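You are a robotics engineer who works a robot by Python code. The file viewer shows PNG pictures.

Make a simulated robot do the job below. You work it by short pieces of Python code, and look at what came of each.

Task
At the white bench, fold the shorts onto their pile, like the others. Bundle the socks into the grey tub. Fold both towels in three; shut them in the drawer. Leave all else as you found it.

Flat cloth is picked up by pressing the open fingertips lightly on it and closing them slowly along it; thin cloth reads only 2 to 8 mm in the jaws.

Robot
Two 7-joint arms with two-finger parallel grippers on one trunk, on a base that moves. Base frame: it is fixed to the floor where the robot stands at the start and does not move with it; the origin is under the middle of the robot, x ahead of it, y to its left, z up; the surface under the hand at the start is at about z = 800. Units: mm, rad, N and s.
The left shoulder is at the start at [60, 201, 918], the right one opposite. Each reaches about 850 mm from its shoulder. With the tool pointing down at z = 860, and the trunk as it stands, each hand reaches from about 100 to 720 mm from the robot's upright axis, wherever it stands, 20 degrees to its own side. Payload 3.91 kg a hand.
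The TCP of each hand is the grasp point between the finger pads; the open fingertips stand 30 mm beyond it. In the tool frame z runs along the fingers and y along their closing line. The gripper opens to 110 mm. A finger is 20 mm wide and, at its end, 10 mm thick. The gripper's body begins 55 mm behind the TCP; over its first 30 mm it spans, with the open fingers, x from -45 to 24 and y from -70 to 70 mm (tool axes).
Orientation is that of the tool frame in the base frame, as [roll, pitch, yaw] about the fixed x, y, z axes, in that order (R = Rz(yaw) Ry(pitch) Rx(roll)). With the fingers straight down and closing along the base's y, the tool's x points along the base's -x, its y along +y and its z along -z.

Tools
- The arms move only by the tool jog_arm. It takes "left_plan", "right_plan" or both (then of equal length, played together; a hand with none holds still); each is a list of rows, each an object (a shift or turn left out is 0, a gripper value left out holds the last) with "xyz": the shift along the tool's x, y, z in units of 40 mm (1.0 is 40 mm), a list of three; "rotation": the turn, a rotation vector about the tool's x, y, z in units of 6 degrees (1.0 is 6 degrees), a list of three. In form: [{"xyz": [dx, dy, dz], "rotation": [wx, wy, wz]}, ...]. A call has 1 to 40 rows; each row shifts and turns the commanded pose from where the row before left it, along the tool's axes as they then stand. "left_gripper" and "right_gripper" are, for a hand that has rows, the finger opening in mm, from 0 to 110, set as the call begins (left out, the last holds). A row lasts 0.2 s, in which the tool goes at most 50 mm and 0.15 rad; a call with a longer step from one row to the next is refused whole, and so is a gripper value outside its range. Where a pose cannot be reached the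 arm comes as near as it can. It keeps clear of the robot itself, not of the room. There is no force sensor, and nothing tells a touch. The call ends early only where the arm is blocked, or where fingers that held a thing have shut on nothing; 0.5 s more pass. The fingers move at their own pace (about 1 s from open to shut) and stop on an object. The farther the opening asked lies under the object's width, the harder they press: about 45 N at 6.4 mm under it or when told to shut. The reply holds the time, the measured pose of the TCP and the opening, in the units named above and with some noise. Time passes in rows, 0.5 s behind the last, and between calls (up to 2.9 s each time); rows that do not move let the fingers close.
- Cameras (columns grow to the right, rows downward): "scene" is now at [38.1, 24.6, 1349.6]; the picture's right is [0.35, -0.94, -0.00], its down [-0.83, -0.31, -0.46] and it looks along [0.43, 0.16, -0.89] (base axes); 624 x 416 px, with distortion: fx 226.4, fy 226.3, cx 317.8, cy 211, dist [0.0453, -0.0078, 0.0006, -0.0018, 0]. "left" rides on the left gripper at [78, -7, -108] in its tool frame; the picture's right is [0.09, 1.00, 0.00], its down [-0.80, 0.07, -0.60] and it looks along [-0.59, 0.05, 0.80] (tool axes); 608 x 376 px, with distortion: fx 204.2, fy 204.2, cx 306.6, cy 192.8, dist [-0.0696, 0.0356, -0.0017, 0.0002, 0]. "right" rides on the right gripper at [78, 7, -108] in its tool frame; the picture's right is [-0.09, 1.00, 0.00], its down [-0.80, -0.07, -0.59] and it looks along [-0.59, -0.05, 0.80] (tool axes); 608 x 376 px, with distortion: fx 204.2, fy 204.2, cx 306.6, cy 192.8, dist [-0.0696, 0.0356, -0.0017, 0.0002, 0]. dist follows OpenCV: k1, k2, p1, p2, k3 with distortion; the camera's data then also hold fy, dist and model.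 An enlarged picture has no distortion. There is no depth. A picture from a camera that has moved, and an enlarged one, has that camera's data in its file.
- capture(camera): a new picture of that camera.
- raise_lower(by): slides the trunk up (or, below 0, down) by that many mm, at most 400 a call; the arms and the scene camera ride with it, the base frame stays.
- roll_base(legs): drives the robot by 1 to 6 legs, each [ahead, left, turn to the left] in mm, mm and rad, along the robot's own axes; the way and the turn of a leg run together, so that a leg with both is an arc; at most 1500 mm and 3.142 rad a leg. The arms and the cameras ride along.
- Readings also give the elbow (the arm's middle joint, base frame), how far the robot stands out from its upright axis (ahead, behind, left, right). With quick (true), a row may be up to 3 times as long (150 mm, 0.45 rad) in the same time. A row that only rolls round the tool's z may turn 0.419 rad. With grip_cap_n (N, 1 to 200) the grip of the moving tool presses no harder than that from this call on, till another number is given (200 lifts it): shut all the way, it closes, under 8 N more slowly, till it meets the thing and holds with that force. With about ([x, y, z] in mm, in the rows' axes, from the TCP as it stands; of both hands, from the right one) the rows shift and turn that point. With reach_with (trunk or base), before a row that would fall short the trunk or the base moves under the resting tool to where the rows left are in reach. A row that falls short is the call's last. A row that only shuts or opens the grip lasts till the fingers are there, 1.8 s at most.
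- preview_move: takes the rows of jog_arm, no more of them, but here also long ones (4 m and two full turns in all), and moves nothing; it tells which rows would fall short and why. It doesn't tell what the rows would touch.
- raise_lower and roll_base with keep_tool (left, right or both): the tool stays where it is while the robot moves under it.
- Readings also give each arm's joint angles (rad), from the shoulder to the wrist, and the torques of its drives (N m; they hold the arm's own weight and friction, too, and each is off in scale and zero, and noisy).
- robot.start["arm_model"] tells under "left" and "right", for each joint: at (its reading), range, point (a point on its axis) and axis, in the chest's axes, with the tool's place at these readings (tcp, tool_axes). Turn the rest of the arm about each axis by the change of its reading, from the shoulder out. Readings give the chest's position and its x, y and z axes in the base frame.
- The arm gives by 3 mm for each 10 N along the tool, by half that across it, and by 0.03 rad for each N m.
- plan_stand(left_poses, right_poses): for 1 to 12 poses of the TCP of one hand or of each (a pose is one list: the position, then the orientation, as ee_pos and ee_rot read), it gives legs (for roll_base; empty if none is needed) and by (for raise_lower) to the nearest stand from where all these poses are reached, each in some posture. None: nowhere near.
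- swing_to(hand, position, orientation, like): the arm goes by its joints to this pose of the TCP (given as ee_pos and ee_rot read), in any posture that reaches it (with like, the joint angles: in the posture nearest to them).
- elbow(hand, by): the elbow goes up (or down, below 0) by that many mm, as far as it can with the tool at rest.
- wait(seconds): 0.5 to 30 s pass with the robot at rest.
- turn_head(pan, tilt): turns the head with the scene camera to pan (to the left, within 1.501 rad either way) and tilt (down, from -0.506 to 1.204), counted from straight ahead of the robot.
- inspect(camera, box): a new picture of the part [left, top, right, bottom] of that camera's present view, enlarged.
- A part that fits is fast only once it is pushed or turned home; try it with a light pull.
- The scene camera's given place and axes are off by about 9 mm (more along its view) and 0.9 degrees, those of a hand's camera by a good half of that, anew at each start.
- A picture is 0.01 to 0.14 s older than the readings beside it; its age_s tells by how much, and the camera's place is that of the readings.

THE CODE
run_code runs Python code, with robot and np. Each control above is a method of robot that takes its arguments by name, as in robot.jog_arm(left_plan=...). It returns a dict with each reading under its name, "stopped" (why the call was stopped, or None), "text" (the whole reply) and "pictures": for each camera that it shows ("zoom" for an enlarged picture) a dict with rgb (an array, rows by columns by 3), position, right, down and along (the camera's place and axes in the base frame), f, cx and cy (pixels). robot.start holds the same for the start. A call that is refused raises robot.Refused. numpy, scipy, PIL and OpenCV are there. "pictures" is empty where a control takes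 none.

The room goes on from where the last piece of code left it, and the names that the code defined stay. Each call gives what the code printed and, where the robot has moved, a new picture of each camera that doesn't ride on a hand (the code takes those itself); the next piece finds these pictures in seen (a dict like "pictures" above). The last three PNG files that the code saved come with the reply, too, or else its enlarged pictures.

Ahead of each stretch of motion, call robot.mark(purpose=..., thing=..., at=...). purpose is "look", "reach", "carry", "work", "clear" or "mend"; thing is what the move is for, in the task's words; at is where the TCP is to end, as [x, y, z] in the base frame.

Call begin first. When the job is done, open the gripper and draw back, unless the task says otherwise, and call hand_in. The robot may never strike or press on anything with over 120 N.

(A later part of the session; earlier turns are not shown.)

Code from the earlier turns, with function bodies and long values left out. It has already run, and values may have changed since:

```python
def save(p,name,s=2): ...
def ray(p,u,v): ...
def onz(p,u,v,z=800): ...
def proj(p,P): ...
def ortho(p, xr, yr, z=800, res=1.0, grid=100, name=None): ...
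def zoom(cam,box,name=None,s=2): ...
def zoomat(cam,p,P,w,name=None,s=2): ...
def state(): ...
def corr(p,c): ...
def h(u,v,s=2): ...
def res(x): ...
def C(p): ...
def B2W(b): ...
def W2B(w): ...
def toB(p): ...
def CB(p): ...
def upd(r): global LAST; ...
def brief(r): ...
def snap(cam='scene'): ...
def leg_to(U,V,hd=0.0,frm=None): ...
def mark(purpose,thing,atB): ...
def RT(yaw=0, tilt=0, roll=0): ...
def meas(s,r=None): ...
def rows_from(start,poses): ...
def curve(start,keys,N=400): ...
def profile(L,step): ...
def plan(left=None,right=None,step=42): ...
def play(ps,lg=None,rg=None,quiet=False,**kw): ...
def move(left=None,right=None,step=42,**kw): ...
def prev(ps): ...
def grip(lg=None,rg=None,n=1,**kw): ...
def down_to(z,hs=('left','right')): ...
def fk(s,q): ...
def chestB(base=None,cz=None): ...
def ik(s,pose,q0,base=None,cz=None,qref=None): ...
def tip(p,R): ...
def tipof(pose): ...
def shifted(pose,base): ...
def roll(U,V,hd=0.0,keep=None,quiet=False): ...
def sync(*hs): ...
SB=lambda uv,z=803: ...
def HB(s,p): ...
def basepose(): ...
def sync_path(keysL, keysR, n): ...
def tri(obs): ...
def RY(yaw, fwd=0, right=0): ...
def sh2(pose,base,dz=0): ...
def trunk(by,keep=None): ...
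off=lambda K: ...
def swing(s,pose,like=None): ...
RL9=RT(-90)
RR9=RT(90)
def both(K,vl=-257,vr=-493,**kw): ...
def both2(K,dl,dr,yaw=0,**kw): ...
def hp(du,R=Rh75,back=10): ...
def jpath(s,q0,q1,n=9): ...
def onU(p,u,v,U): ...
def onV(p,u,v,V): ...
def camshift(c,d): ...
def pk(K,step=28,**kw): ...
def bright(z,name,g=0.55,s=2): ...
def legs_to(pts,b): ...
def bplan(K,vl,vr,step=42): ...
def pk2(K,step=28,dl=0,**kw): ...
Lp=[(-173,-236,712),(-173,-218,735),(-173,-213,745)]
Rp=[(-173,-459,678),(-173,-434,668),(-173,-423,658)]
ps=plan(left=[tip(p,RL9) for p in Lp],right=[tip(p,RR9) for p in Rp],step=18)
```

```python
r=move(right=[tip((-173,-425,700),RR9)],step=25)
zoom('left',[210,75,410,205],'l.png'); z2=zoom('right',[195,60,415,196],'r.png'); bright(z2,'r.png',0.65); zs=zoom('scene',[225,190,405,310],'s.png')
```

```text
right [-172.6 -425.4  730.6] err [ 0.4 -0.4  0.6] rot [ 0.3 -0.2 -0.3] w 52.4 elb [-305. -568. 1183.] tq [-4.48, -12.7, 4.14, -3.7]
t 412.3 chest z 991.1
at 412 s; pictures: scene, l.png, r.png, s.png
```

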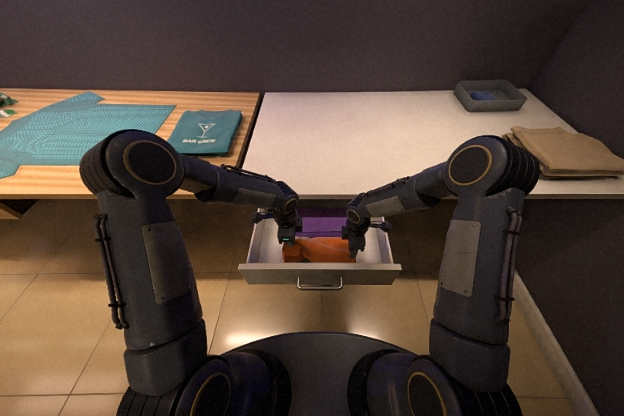

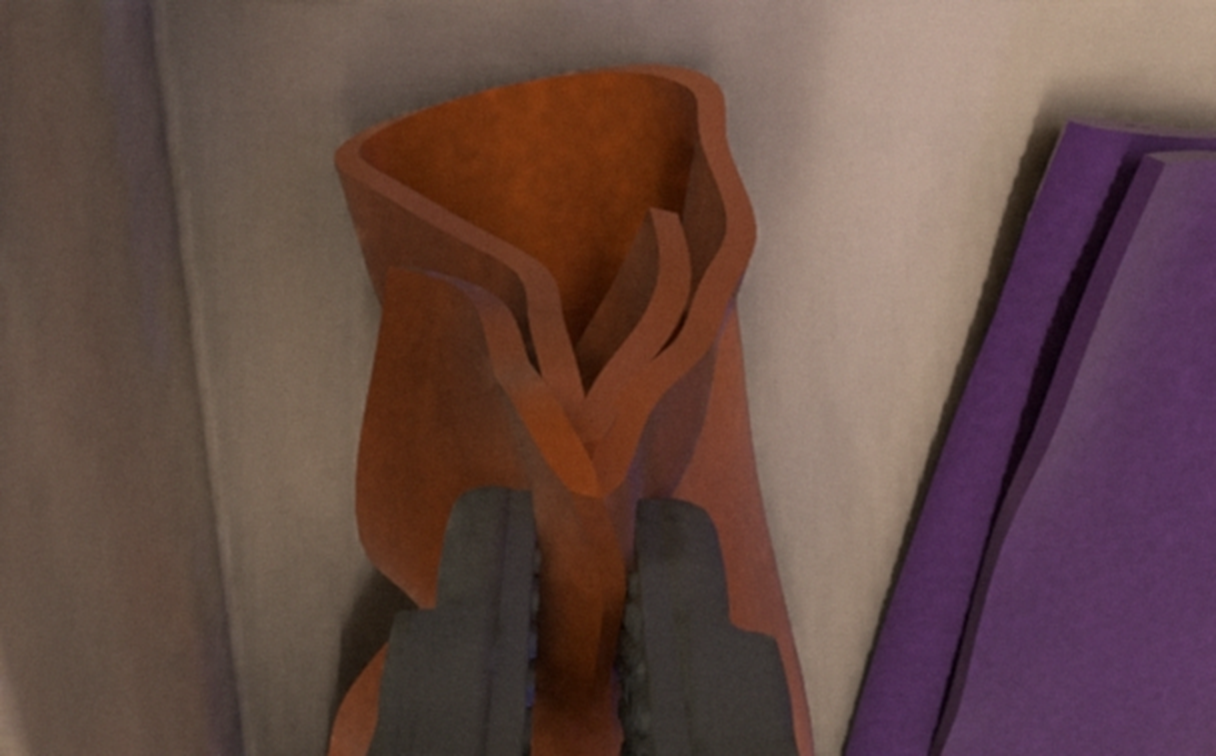

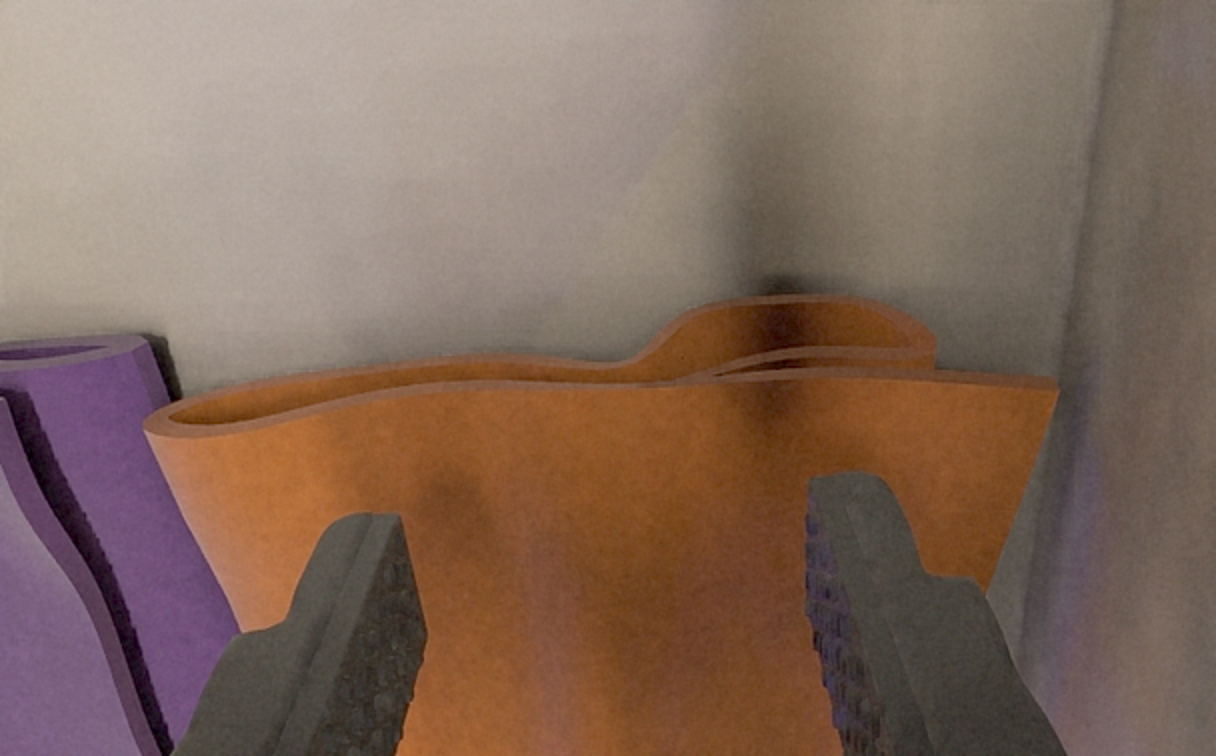

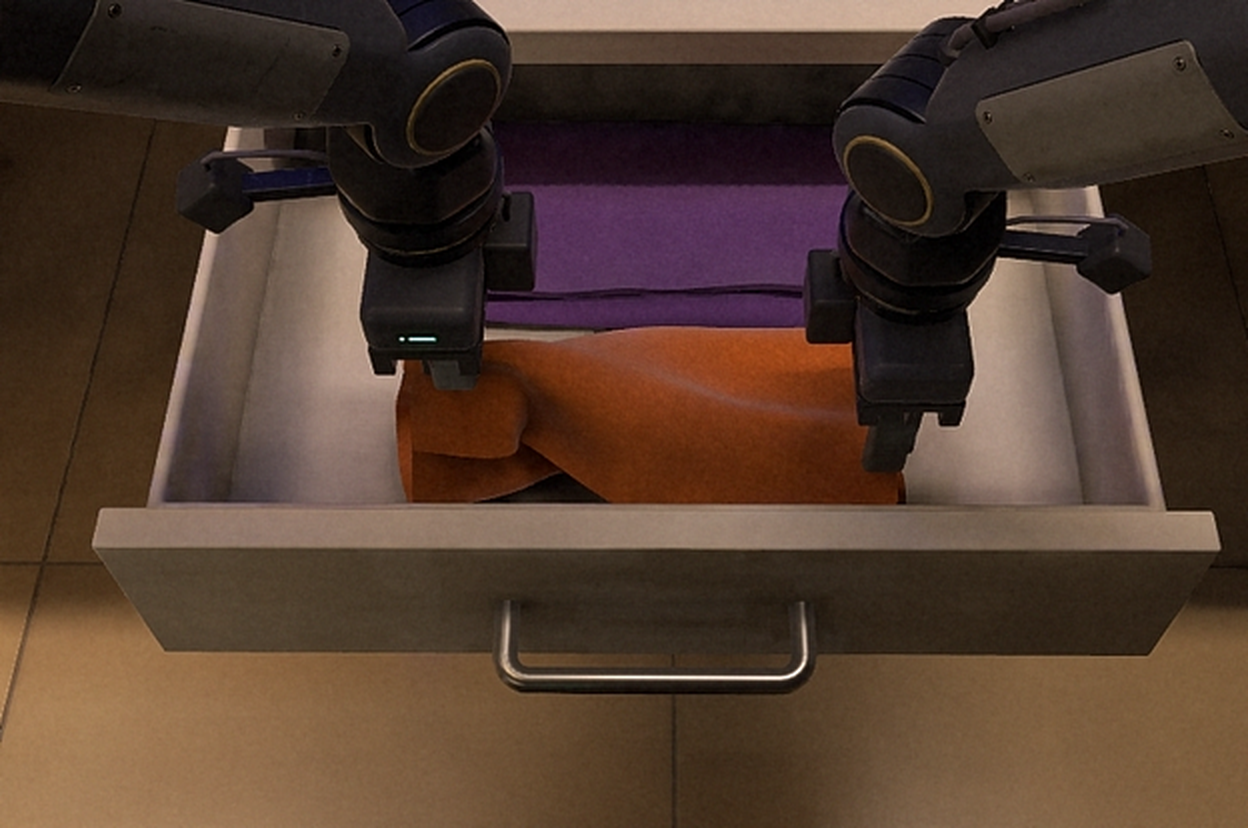

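```python
mark('mend','orange towel: skewed near fold',(-147,-442,688))
r=move(right=[tip((-155,-416,690),RR9),tip((-147,-412,676),RR9),tip((-147,-412,657.5),RR9)],step=12,rg=12)
r=move(left=[tip((-173,-226,728),RL9)],right=[tip((-147,-442,657.5),RR9)],step=10)
zoom('left',[210,75,410,205],'l.png'); z2=zoom('right',[215,70,455,218],'r.png'); bright(z2,'r.png',0.65); zs=zoom('scene',[225,190,405,310],'s.png')
```

```text
right [-145.5 -411.4  689.7] err [1.5 0.6 2.2] rot [ 0.  0. -0.] w 16.0 elb [-278. -550. 1143.] tq [-4.64, -11.9, 3.31, -2.49]
t 414.2 chest z 991.1
STOPPED stopped in row 1 (right hand): the held thing left the tool; the commanded pose is now the measured one
time: 415.3
left_ee_pos: [267.1, 219.3, 774.1]
left_ee_rot: [3.138, 0.0, 1.354]
left_width: 10.5
left_joint angles: [-0.08, 0.862, 0.206, 1.763, -0.763, 0.764, -0.731]
left_joint torques: [-5.57, -18.78, 4.9, -4.04, -0.03, -0.35, 0.23]
left_elbow: [157.0, 408.0, 1205.0]
right_ee_pos: [252.3, 18.7, 690.6]
right_ee_rot: [-3.142, 0.0, -1.782]
right_width: 11.6
right_joint angles: [-0.047, 1.086, 0.127, 1.614, -0.819, 0.654, -0.752]
right_joint torques: [-4.58, -12.84, 3.59, -3.54, 0.02, 0.09, -0.07]
right_elbow: [93.0, -90.0, 1144.0]
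left joints allow a turn about the tool's z of: [2.443, -5.061]
left [-172.9 -213.7  774.1] err [ 0.1 12.3 16.1] rot [-0.  -0.2 -0.3] w 10.5 elb [-320.  -52. 1205.] tq [-5.57, -18.78, 4.9, -4.04]
right [-145.4 -412.9  690.6] err [ 1.6 29.1  3.1] rot [ 0.  0. -0.] w 11.6 elb [-278. -553. 1144.] tq [-4.58, -12.84, 3.59, -3.54]
t 415.3 chest z 991.0
at 415 s; pictures: scene, l.png, r.png, s.png
```

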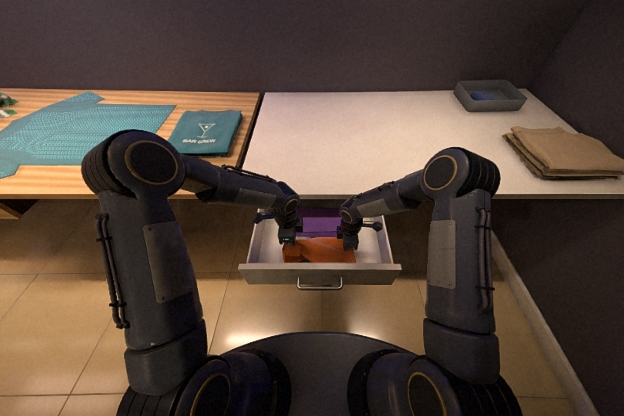

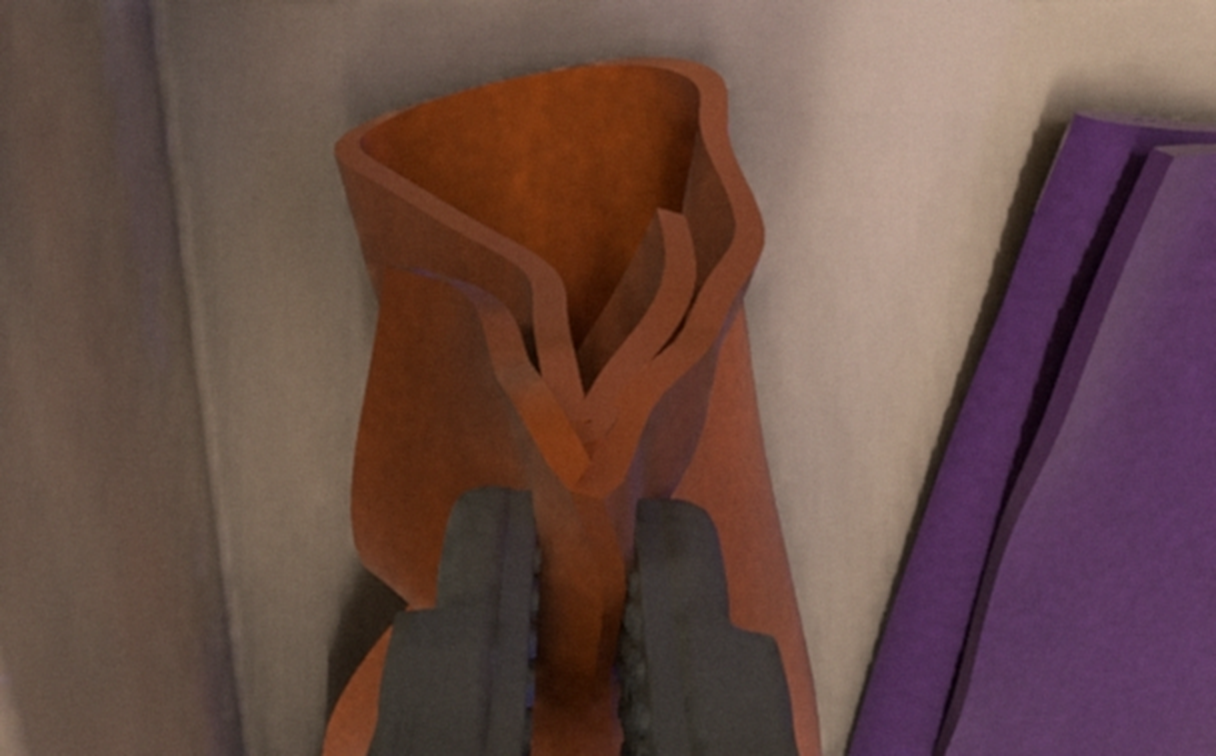

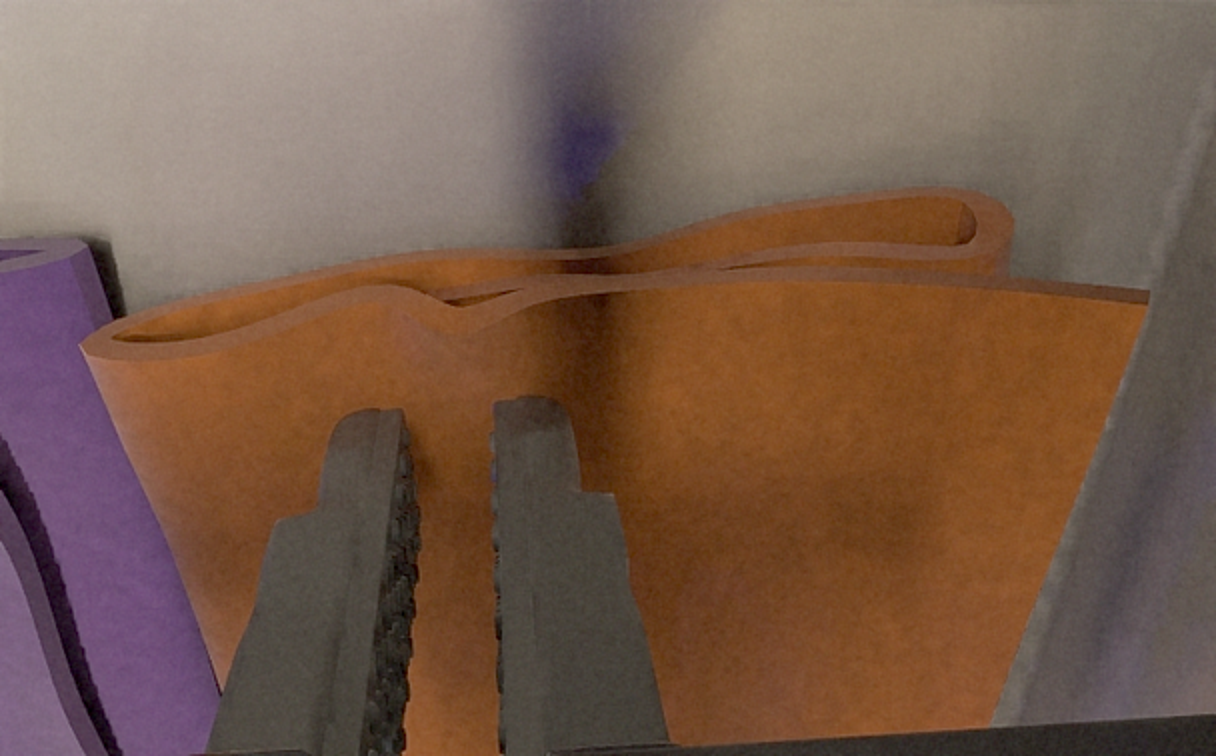

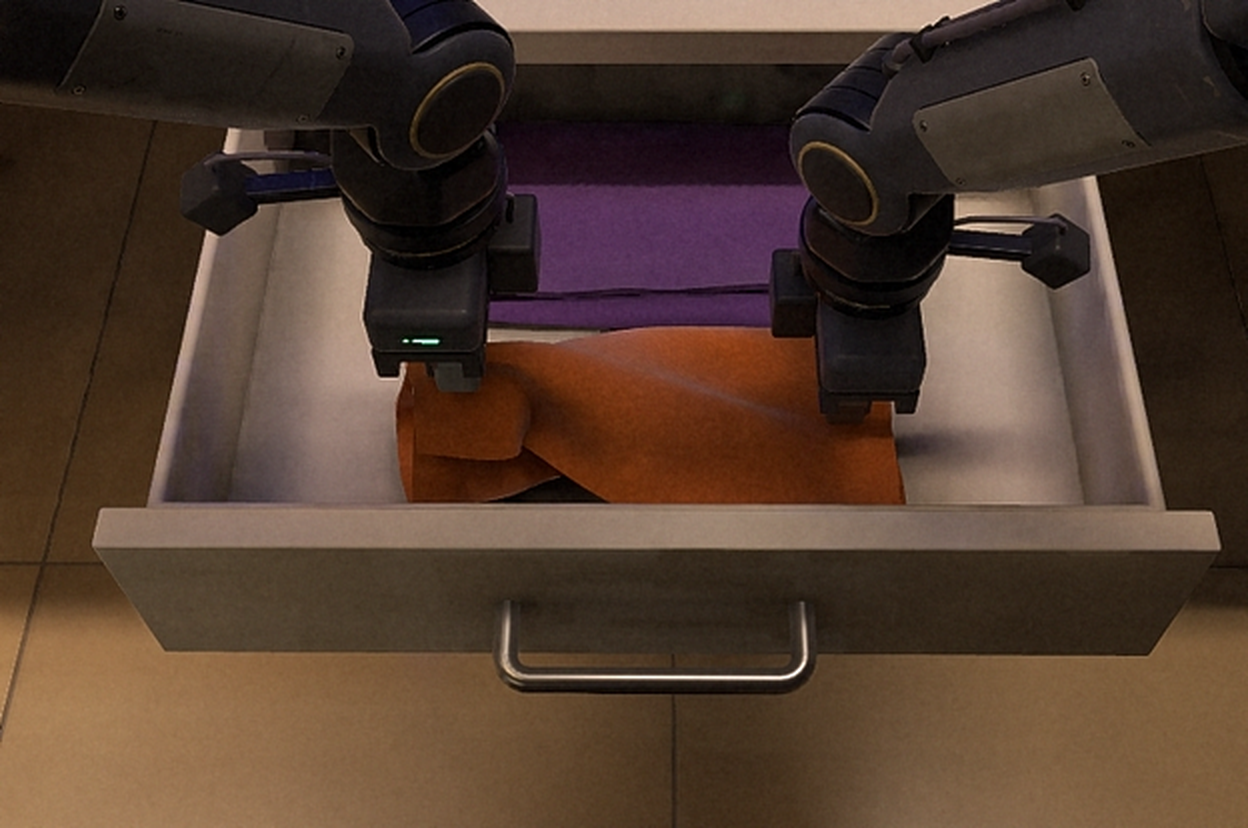

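```python
sync()
r=move(left=[tip((-173,-222,732),RL9),tip((-173,-226,715),RL9)],right=[tip((-147,-425,657.5),RR9),tip((-148,-440,657.5),RR9)],step=10)
zoom('left',[200,75,420,211],'l.png'); z2=zoom('right',[215,70,455,218],'r.png'); bright(z2,'r.png',0.65); zs=zoom('scene',[225,190,405,310],'s.png')
```

```text
left [-172.6 -225.8  745.8] err [0.4 0.2 0.8] rot [ 0.  -0.1  0.2] w 10.5 elb [-304.  -68. 1188.] tq [-5.67, -18.45, 3.99, -4.09]
right [-147.2 -438.6  688.8] err [0.8 1.4 1.3] rot [ 0.2 -0.1 -0. ] w 11.6 elb [-282. -570. 1146.] tq [-3.62, -11.62, 2.3, -2.95]
t 417.0 chest z 991.1
at 417 s; pictures: scene, l.png, r.png, s.png
```

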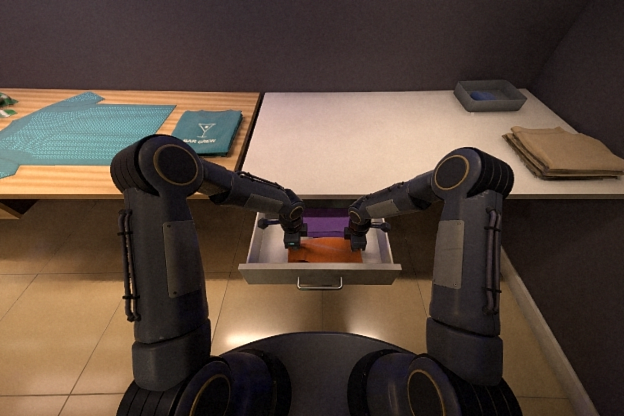

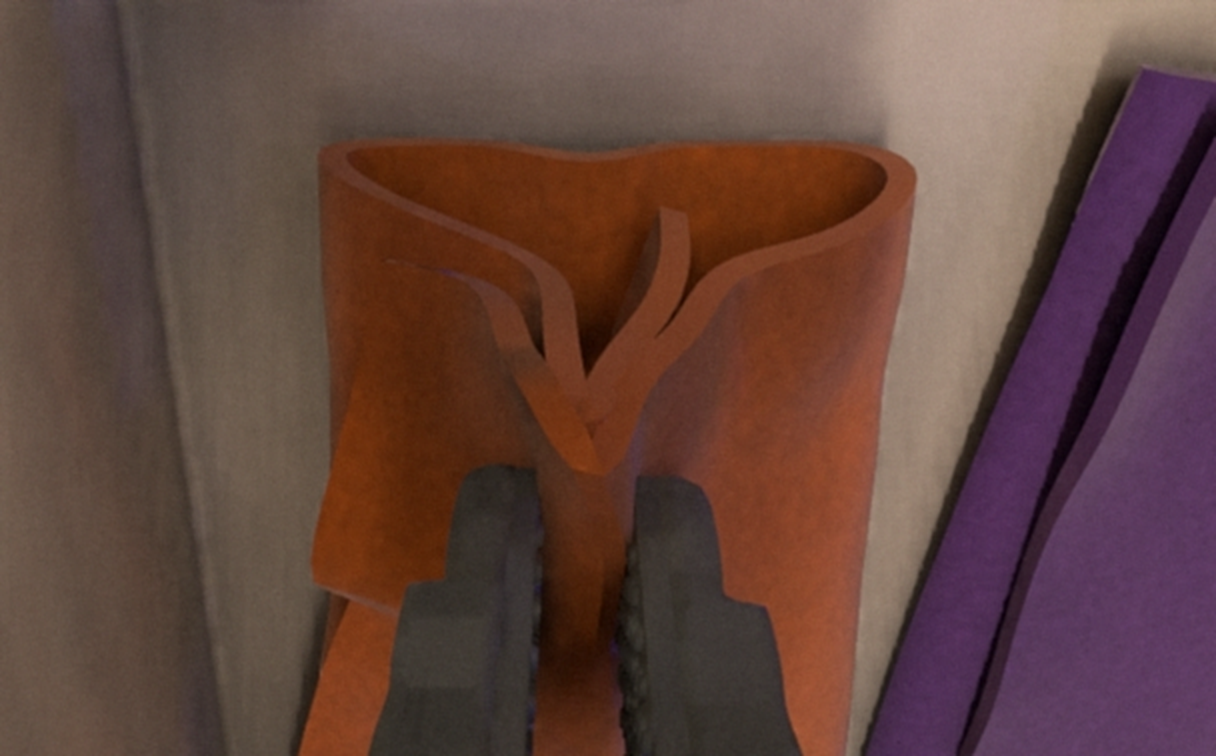

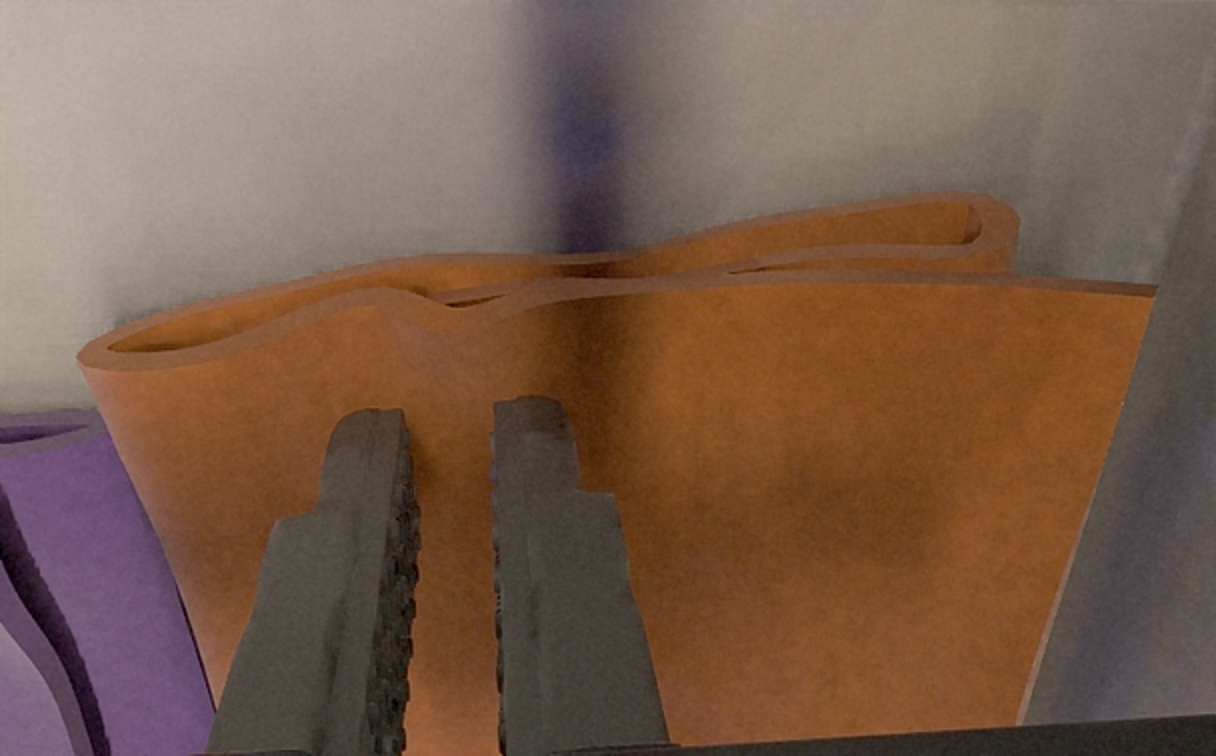

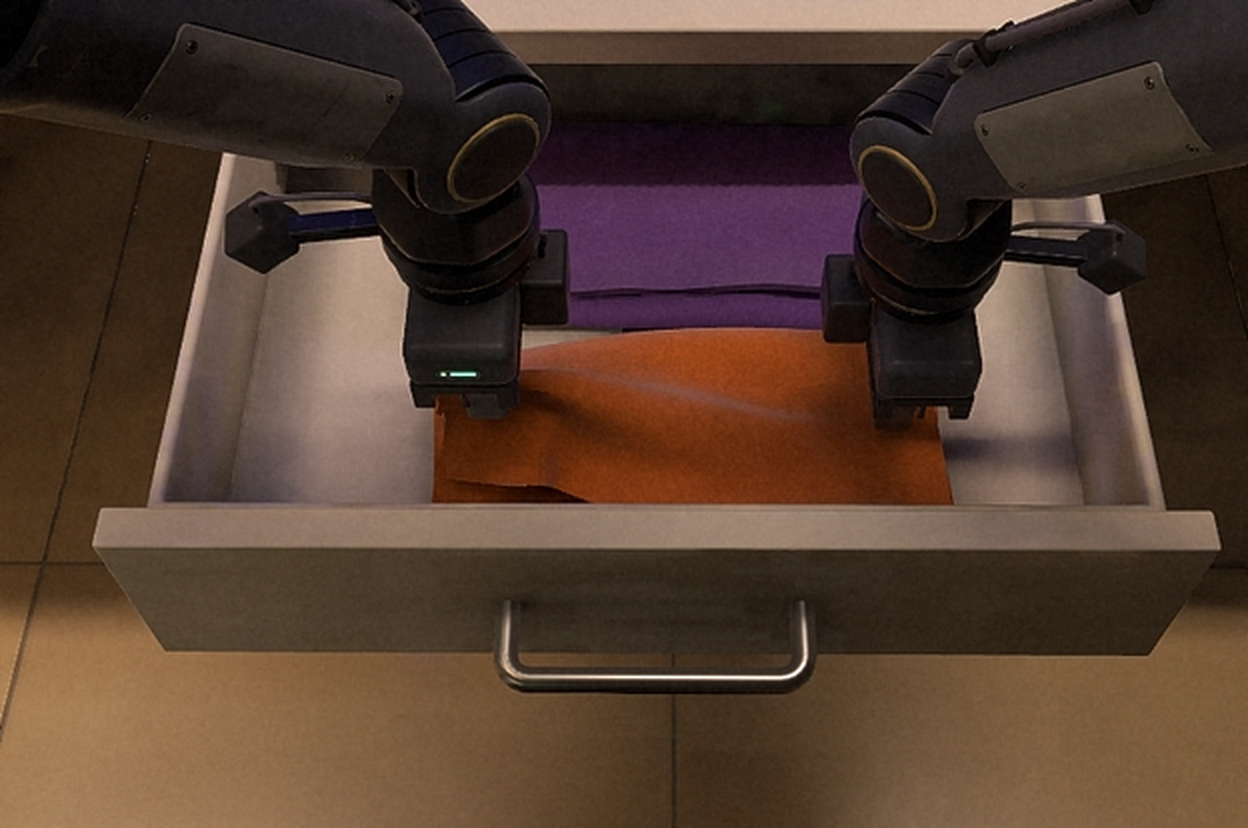

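```python
mark('carry','folded orange towel into the drawer',(-176,-215,688))
r=move(left=[tip(p,RL9) for p in [(-180,-222,704),(-188,-218,688),(-188,-216,674)]],step=12)
z1=zoom('left',[200,85,420,221],'l.png'); bright(z1,'l.png',0.7)
```

```text
left [-187.7 -215.5  705. ] err [0.3 0.5 1. ] rot [ 0.  -0.1  0.2] w 9.9 elb [-292.  -76. 1171.] tq [-5.84, -18.92, 4.02, -2.99]
t 419.0 chest z 991.1
at 419 s; pictures: scene, l.png
```

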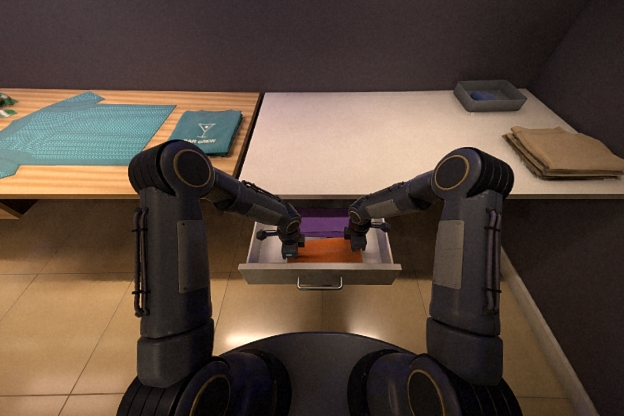

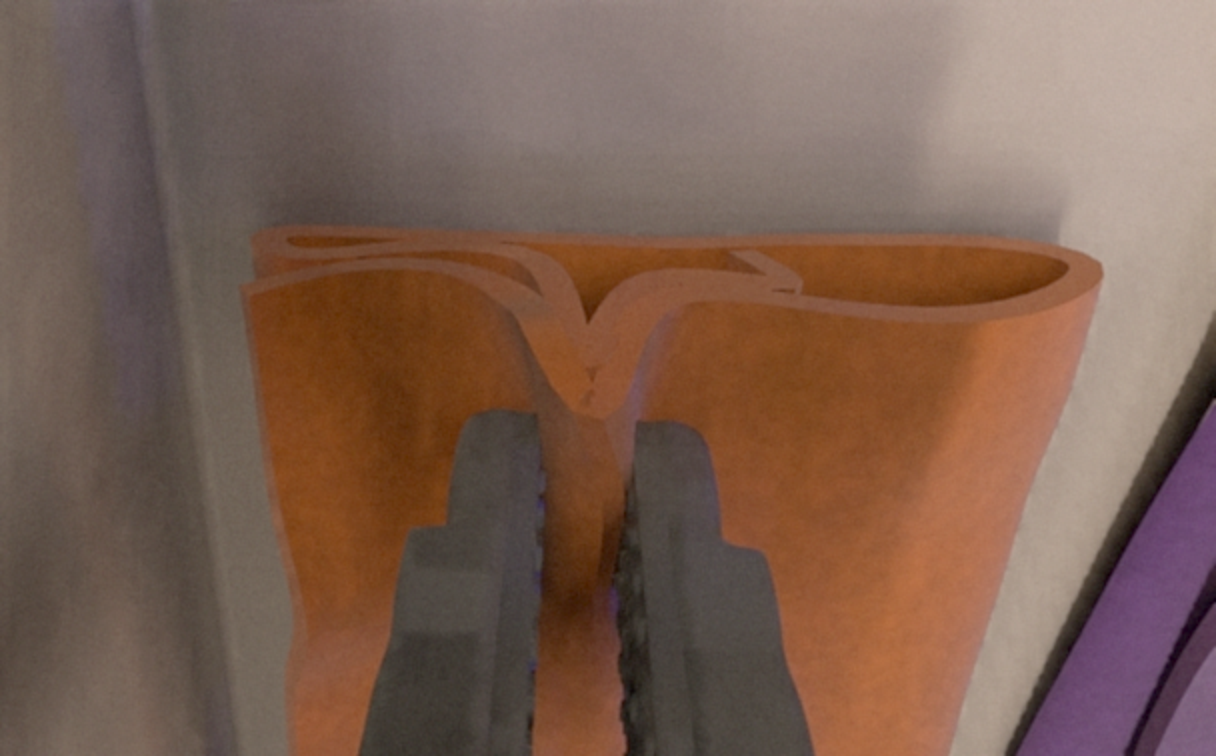

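```python
mark('mend','orange towel: curled corner of the inner flap',(-188,-216,706))
r=move(left=[tip(p,RL9) for p in [(-184,-220,700),(-166,-225,719),(-148,-225,716)]],step=14)
z1=zoom('left',[200,75,420,211],'l0.png'); bright(z1,'l0.png',0.7)
r=move(left=[tip(p,RL9) for p in [(-168,-222,702),(-188,-218,688),(-188,-216,676)]],step=12)
z1=zoom('left',[200,85,420,221],'l.png'); bright(z1,'l.png',0.7)
```

```text
left [-147.8 -224.7  746.7] err [0.2 0.3 0.7] rot [-0.   0.   0.2] w 9.9 elb [-298.  -67. 1178.] tq [-5.65, -19.62, 4.45, -4.27]
t 421.1 chest z 991.1
left [-188.2 -215.3  706.7] err [-0.2  0.7  0.7] rot [ 0.  -0.1  0.2] w 9.9 elb [-293.  -76. 1173.] tq [-5.57, -18.63, 3.66, -3.42]
t 423.2 chest z 991.1
at 423 s; pictures: scene, l0.png, l.png
```

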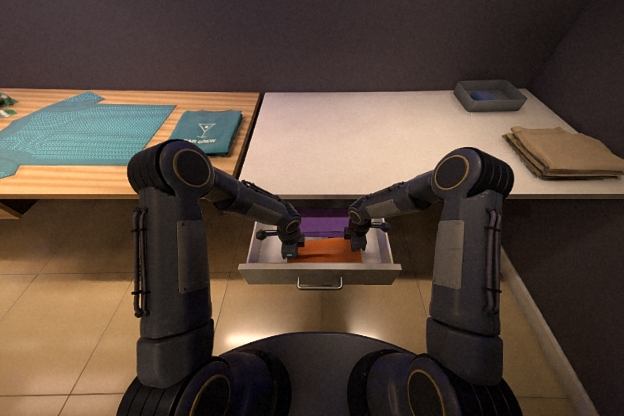

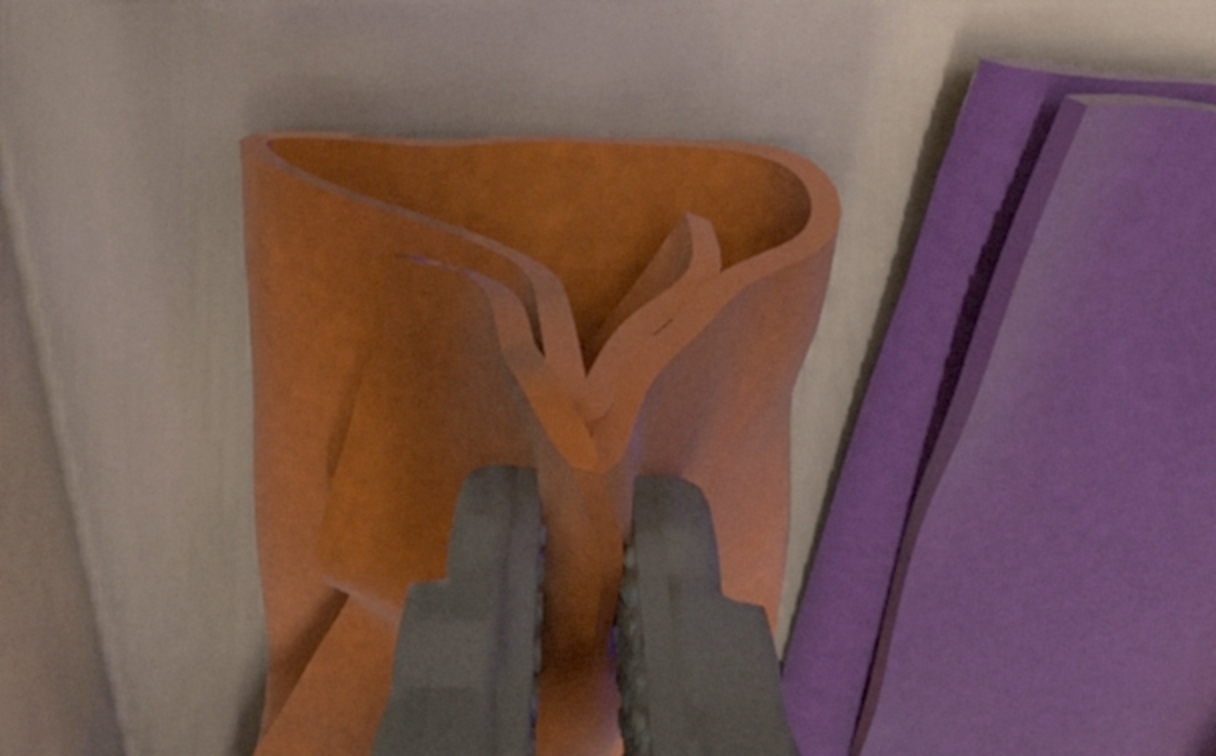

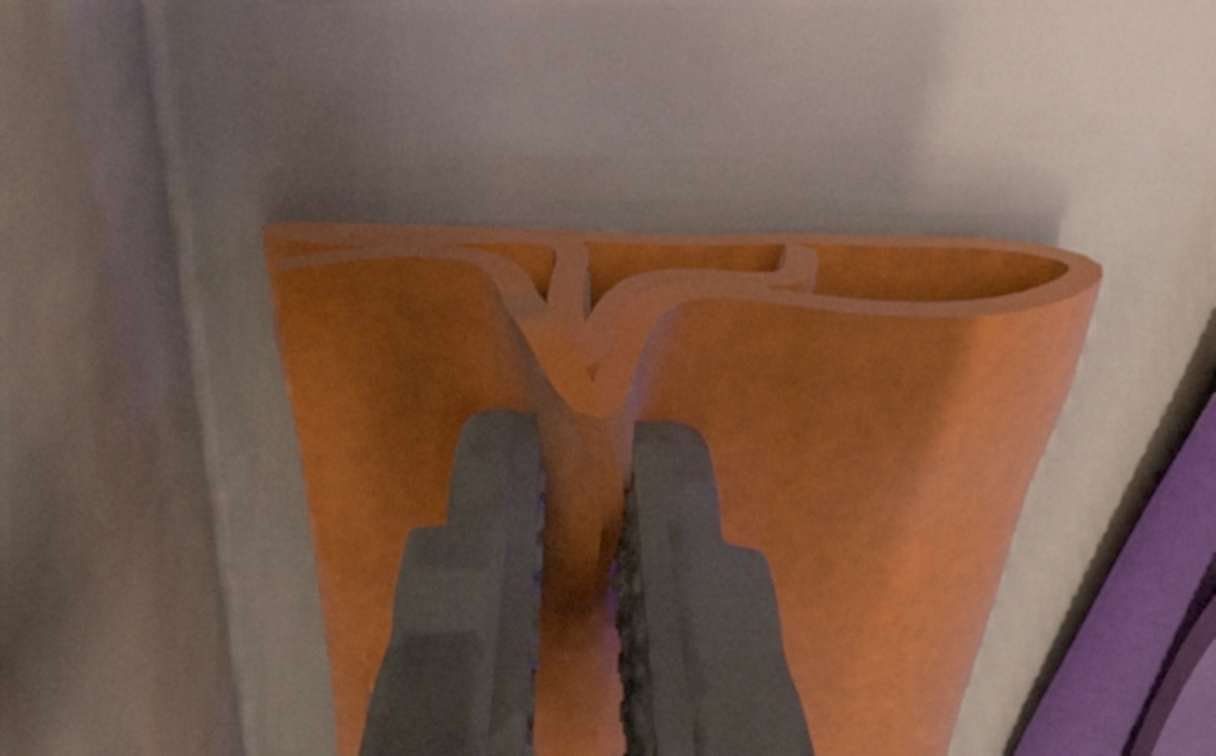

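```python
r=move(left=[tip(p,RL9) for p in [(-180,-221,704),(-156,-228,722),(-126,-229,719),(-138,-225,704),(-160,-219,686),(-163,-216,672)]],step=14)
z1=zoom('left',[200,85,420,221],'l.png'); bright(z1,'l.png',0.7); zs=zoom('scene',[225,190,405,310],'s.png')
```

```text
left [-163.2 -215.6  702.6] err [-0.2  0.4  0.6] rot [ 0.  -0.1  0.1] w 9.9 elb [-286.  -75. 1160.] tq [-5.68, -19.63, 4.08, -3.7]
t 426.3 chest z 991.1
at 426 s; pictures: scene, l.png, s.png
```

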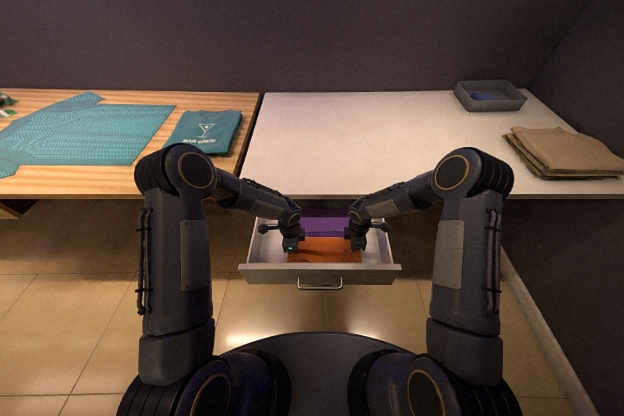

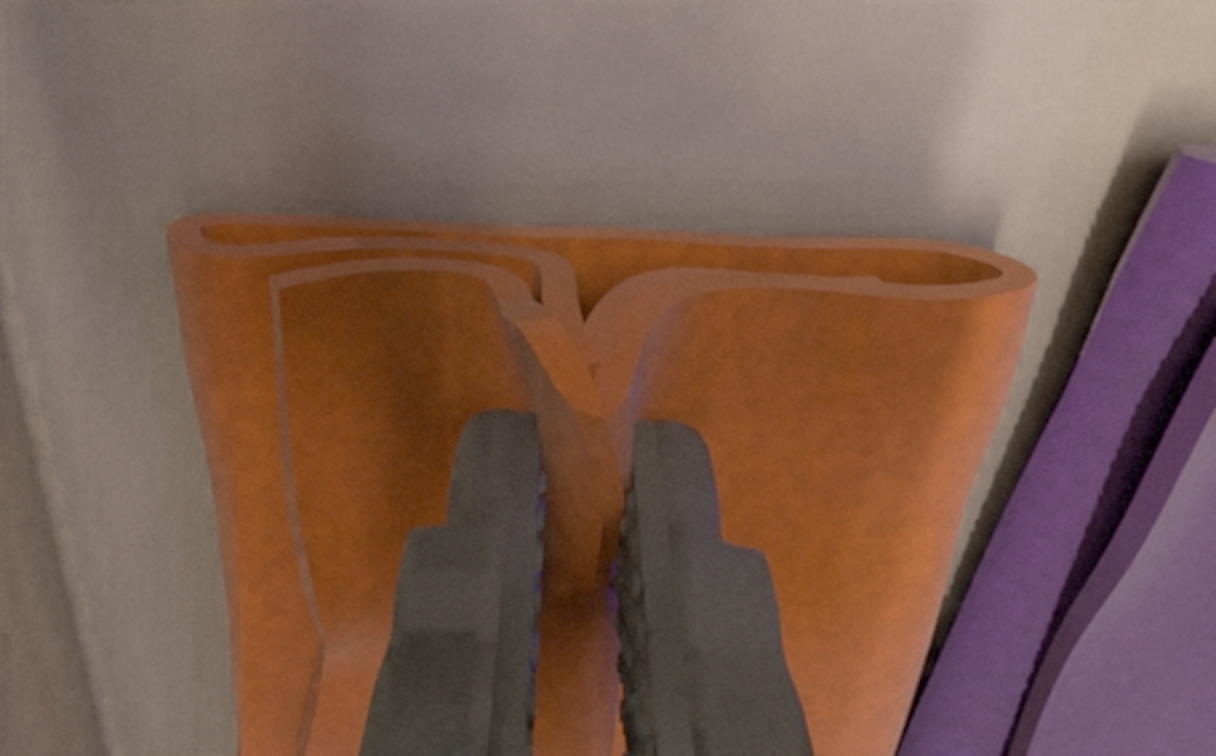

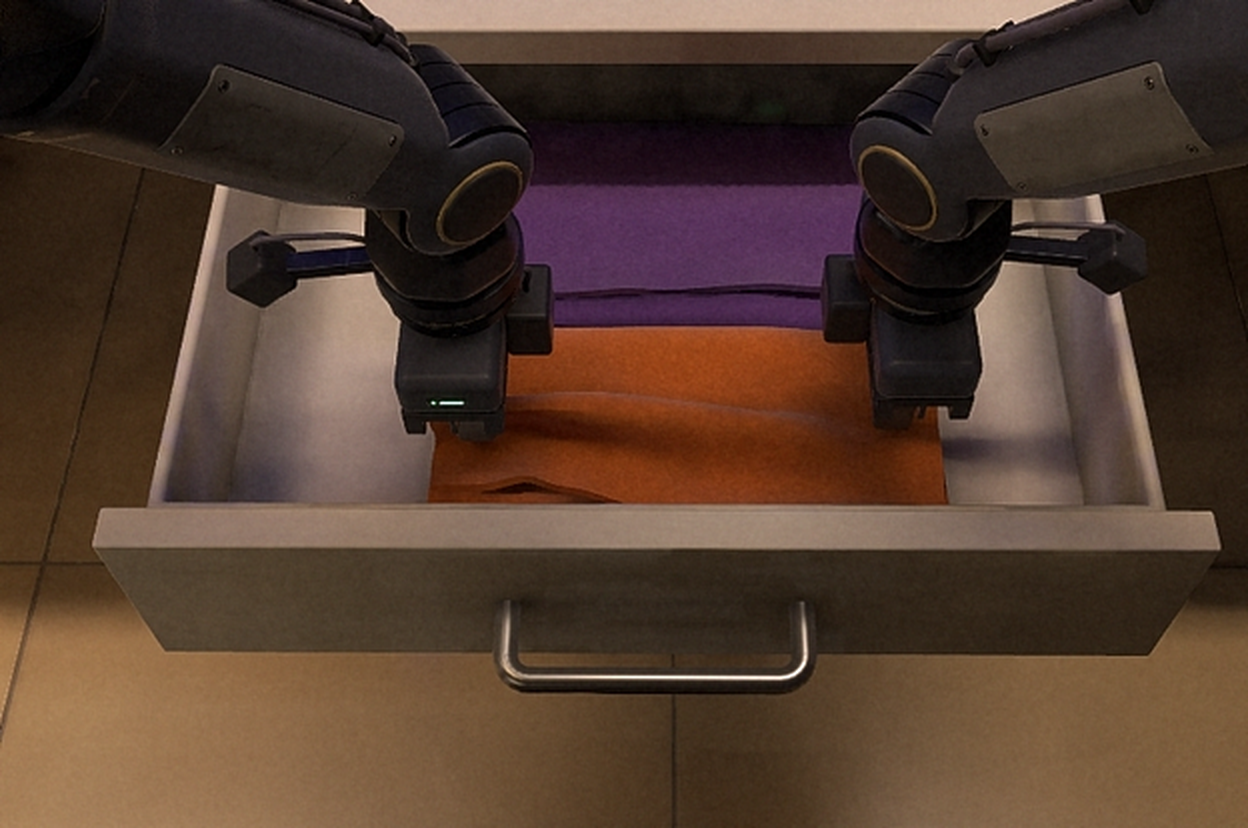

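```python
mark('work','folded orange towel: spread flat in the drawer',(-176,-215,689))
r=move(left=[tip((-164,-215,658.5),RL9)],step=14)
r=move(left=[tip((-170,-215,658.5),RL9),tip((-177,-215,658.5),RL9)],step=8,lg=50)
z1=zoom('left',[190,85,430,233],'l.png'); bright(z1,'l.png',0.7); z2=zoom('right',[215,70,455,218],'r.png'); bright(z2,'r.png',0.65); zs=zoom('scene',[225,190,405,310],'s.png')
```

```text
left [-163.9 -214.9  690. ] err [0.1 0.1 1.5] rot [ 0.  -0.1  0.2] w 9.9 elb [-280.  -77. 1152.] tq [-5.11, -17.99, 3.31, -3.09]
t 427.3 chest z 991.2
left [-176.  -214.8  690.6] err [1.  0.2 2.1] rot [ 0.  -0.2  0.2] w 49.6 elb [-283.  -80. 1158.] tq [-5.73, -17.96, 3.25, -2.19]
t 428.1 chest z 991.1
at 428 s; pictures: scene, l.png, r.png, s.png
```

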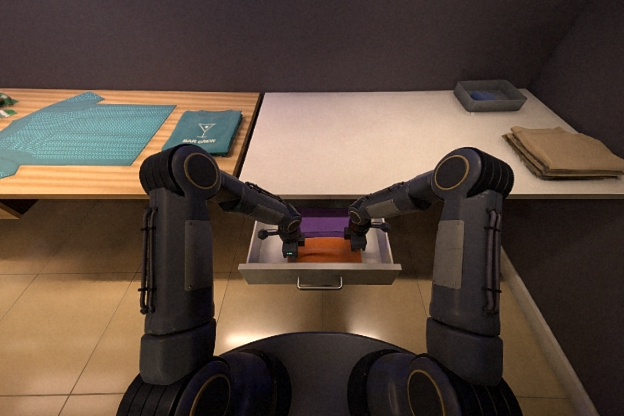

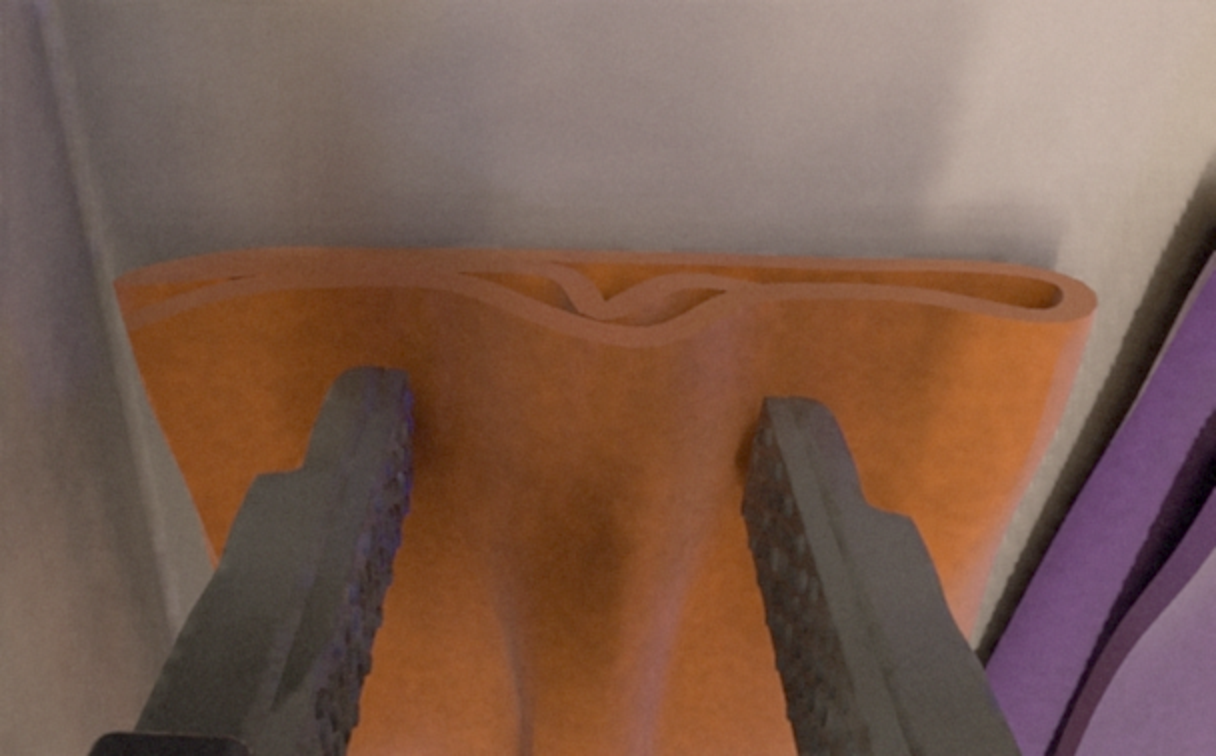

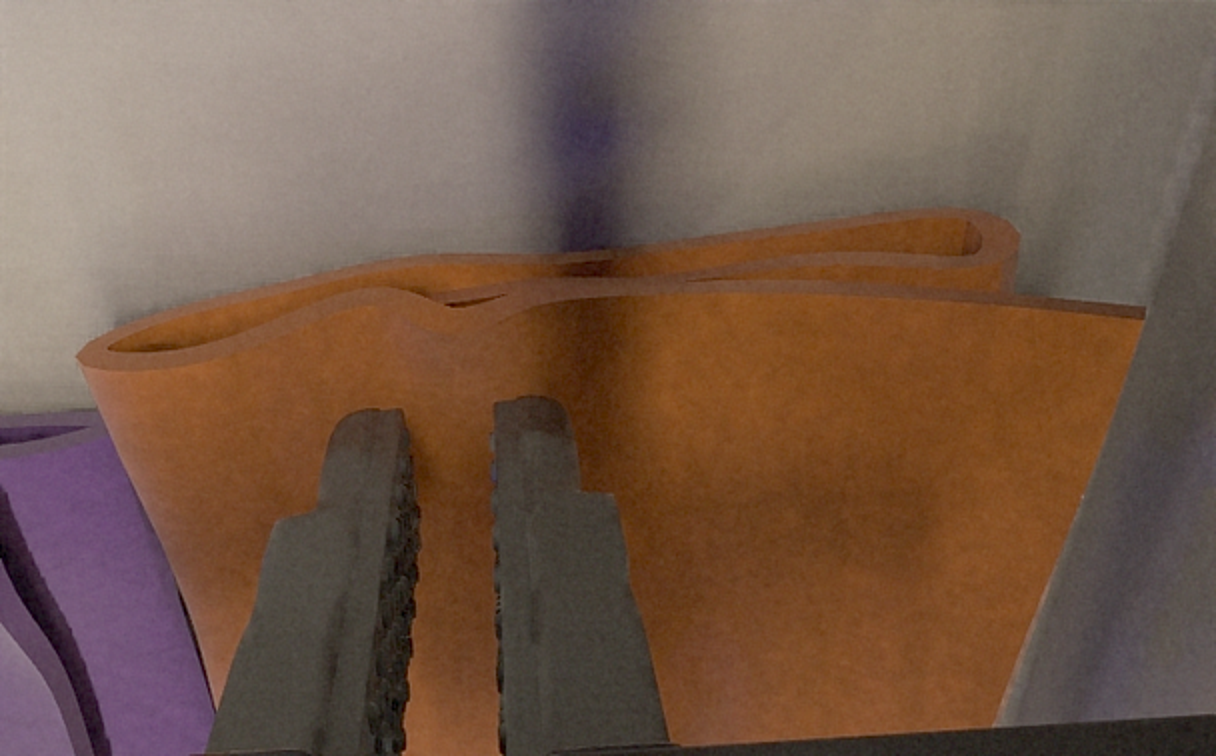

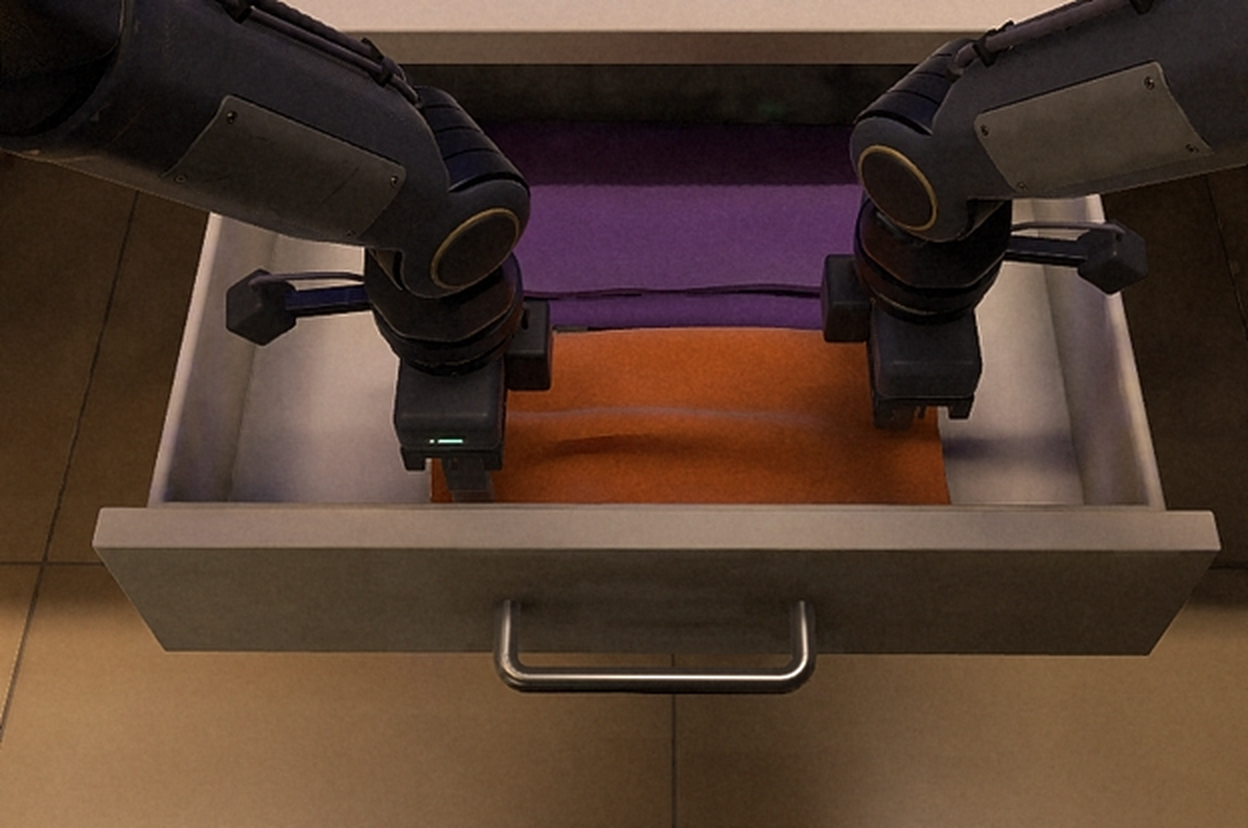

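```python
r=grip(65,18,n=1)
z1=zoom('left',[190,85,430,233],'l0.png'); bright(z1,'l0.png',0.7)
mark('clear','folded orange towel in the drawer',(-165,-200,760))
r=move(left=[tip((-174,-214,690),RL9),tip((-168,-205,735),RL9)],right=[tip((-150,-440,690),RR9),tip((-160,-455,735),RR9)],step=28)
PL=snap('left'); PR=snap('right'); cl=HB('left',PL); cr=HB('right',PR)
bright(PL,'l.png',0.7); bright(PR,'r.png',0.65); zs=zoom('scene',[225,190,405,310],'s.png')
```

```text
left [-177.1 -214.9  690.2] err [-0.1  0.1  1.7] rot [ 0.  -0.2  0.2] w 64.3 elb [-283.  -81. 1158.] tq [-5.54, -17.81, 3.48, -2.92]
right [-147.9 -439.9  689.1] err [0.1 0.1 1.6] rot [ 0.3 -0.2  0.1] w 18.0 elb [-283. -571. 1147.] tq [-3.84, -11.74, 2.62, -2.91]
t 428.9 chest z 991.1
left [-168.1 -204.7  766.2] err [-0.1  0.3  1.2] rot [ 0.  -0.1  0.1] w 64.6 elb [-318.  -52. 1202.] tq [-5.7, -17.78, 4.38, -4.0]
right [-159.6 -455.6  764.3] err [ 0.4 -0.6 -0.7] rot [ 0.2 -0.   0.1] w 18.4 elb [-323. -595. 1199.] tq [-4.6, -12.97, 4.25, -4.21]
t 430.4 chest z 991.1
at 430 s; pictures: scene, l.png, r.png, s.png
```

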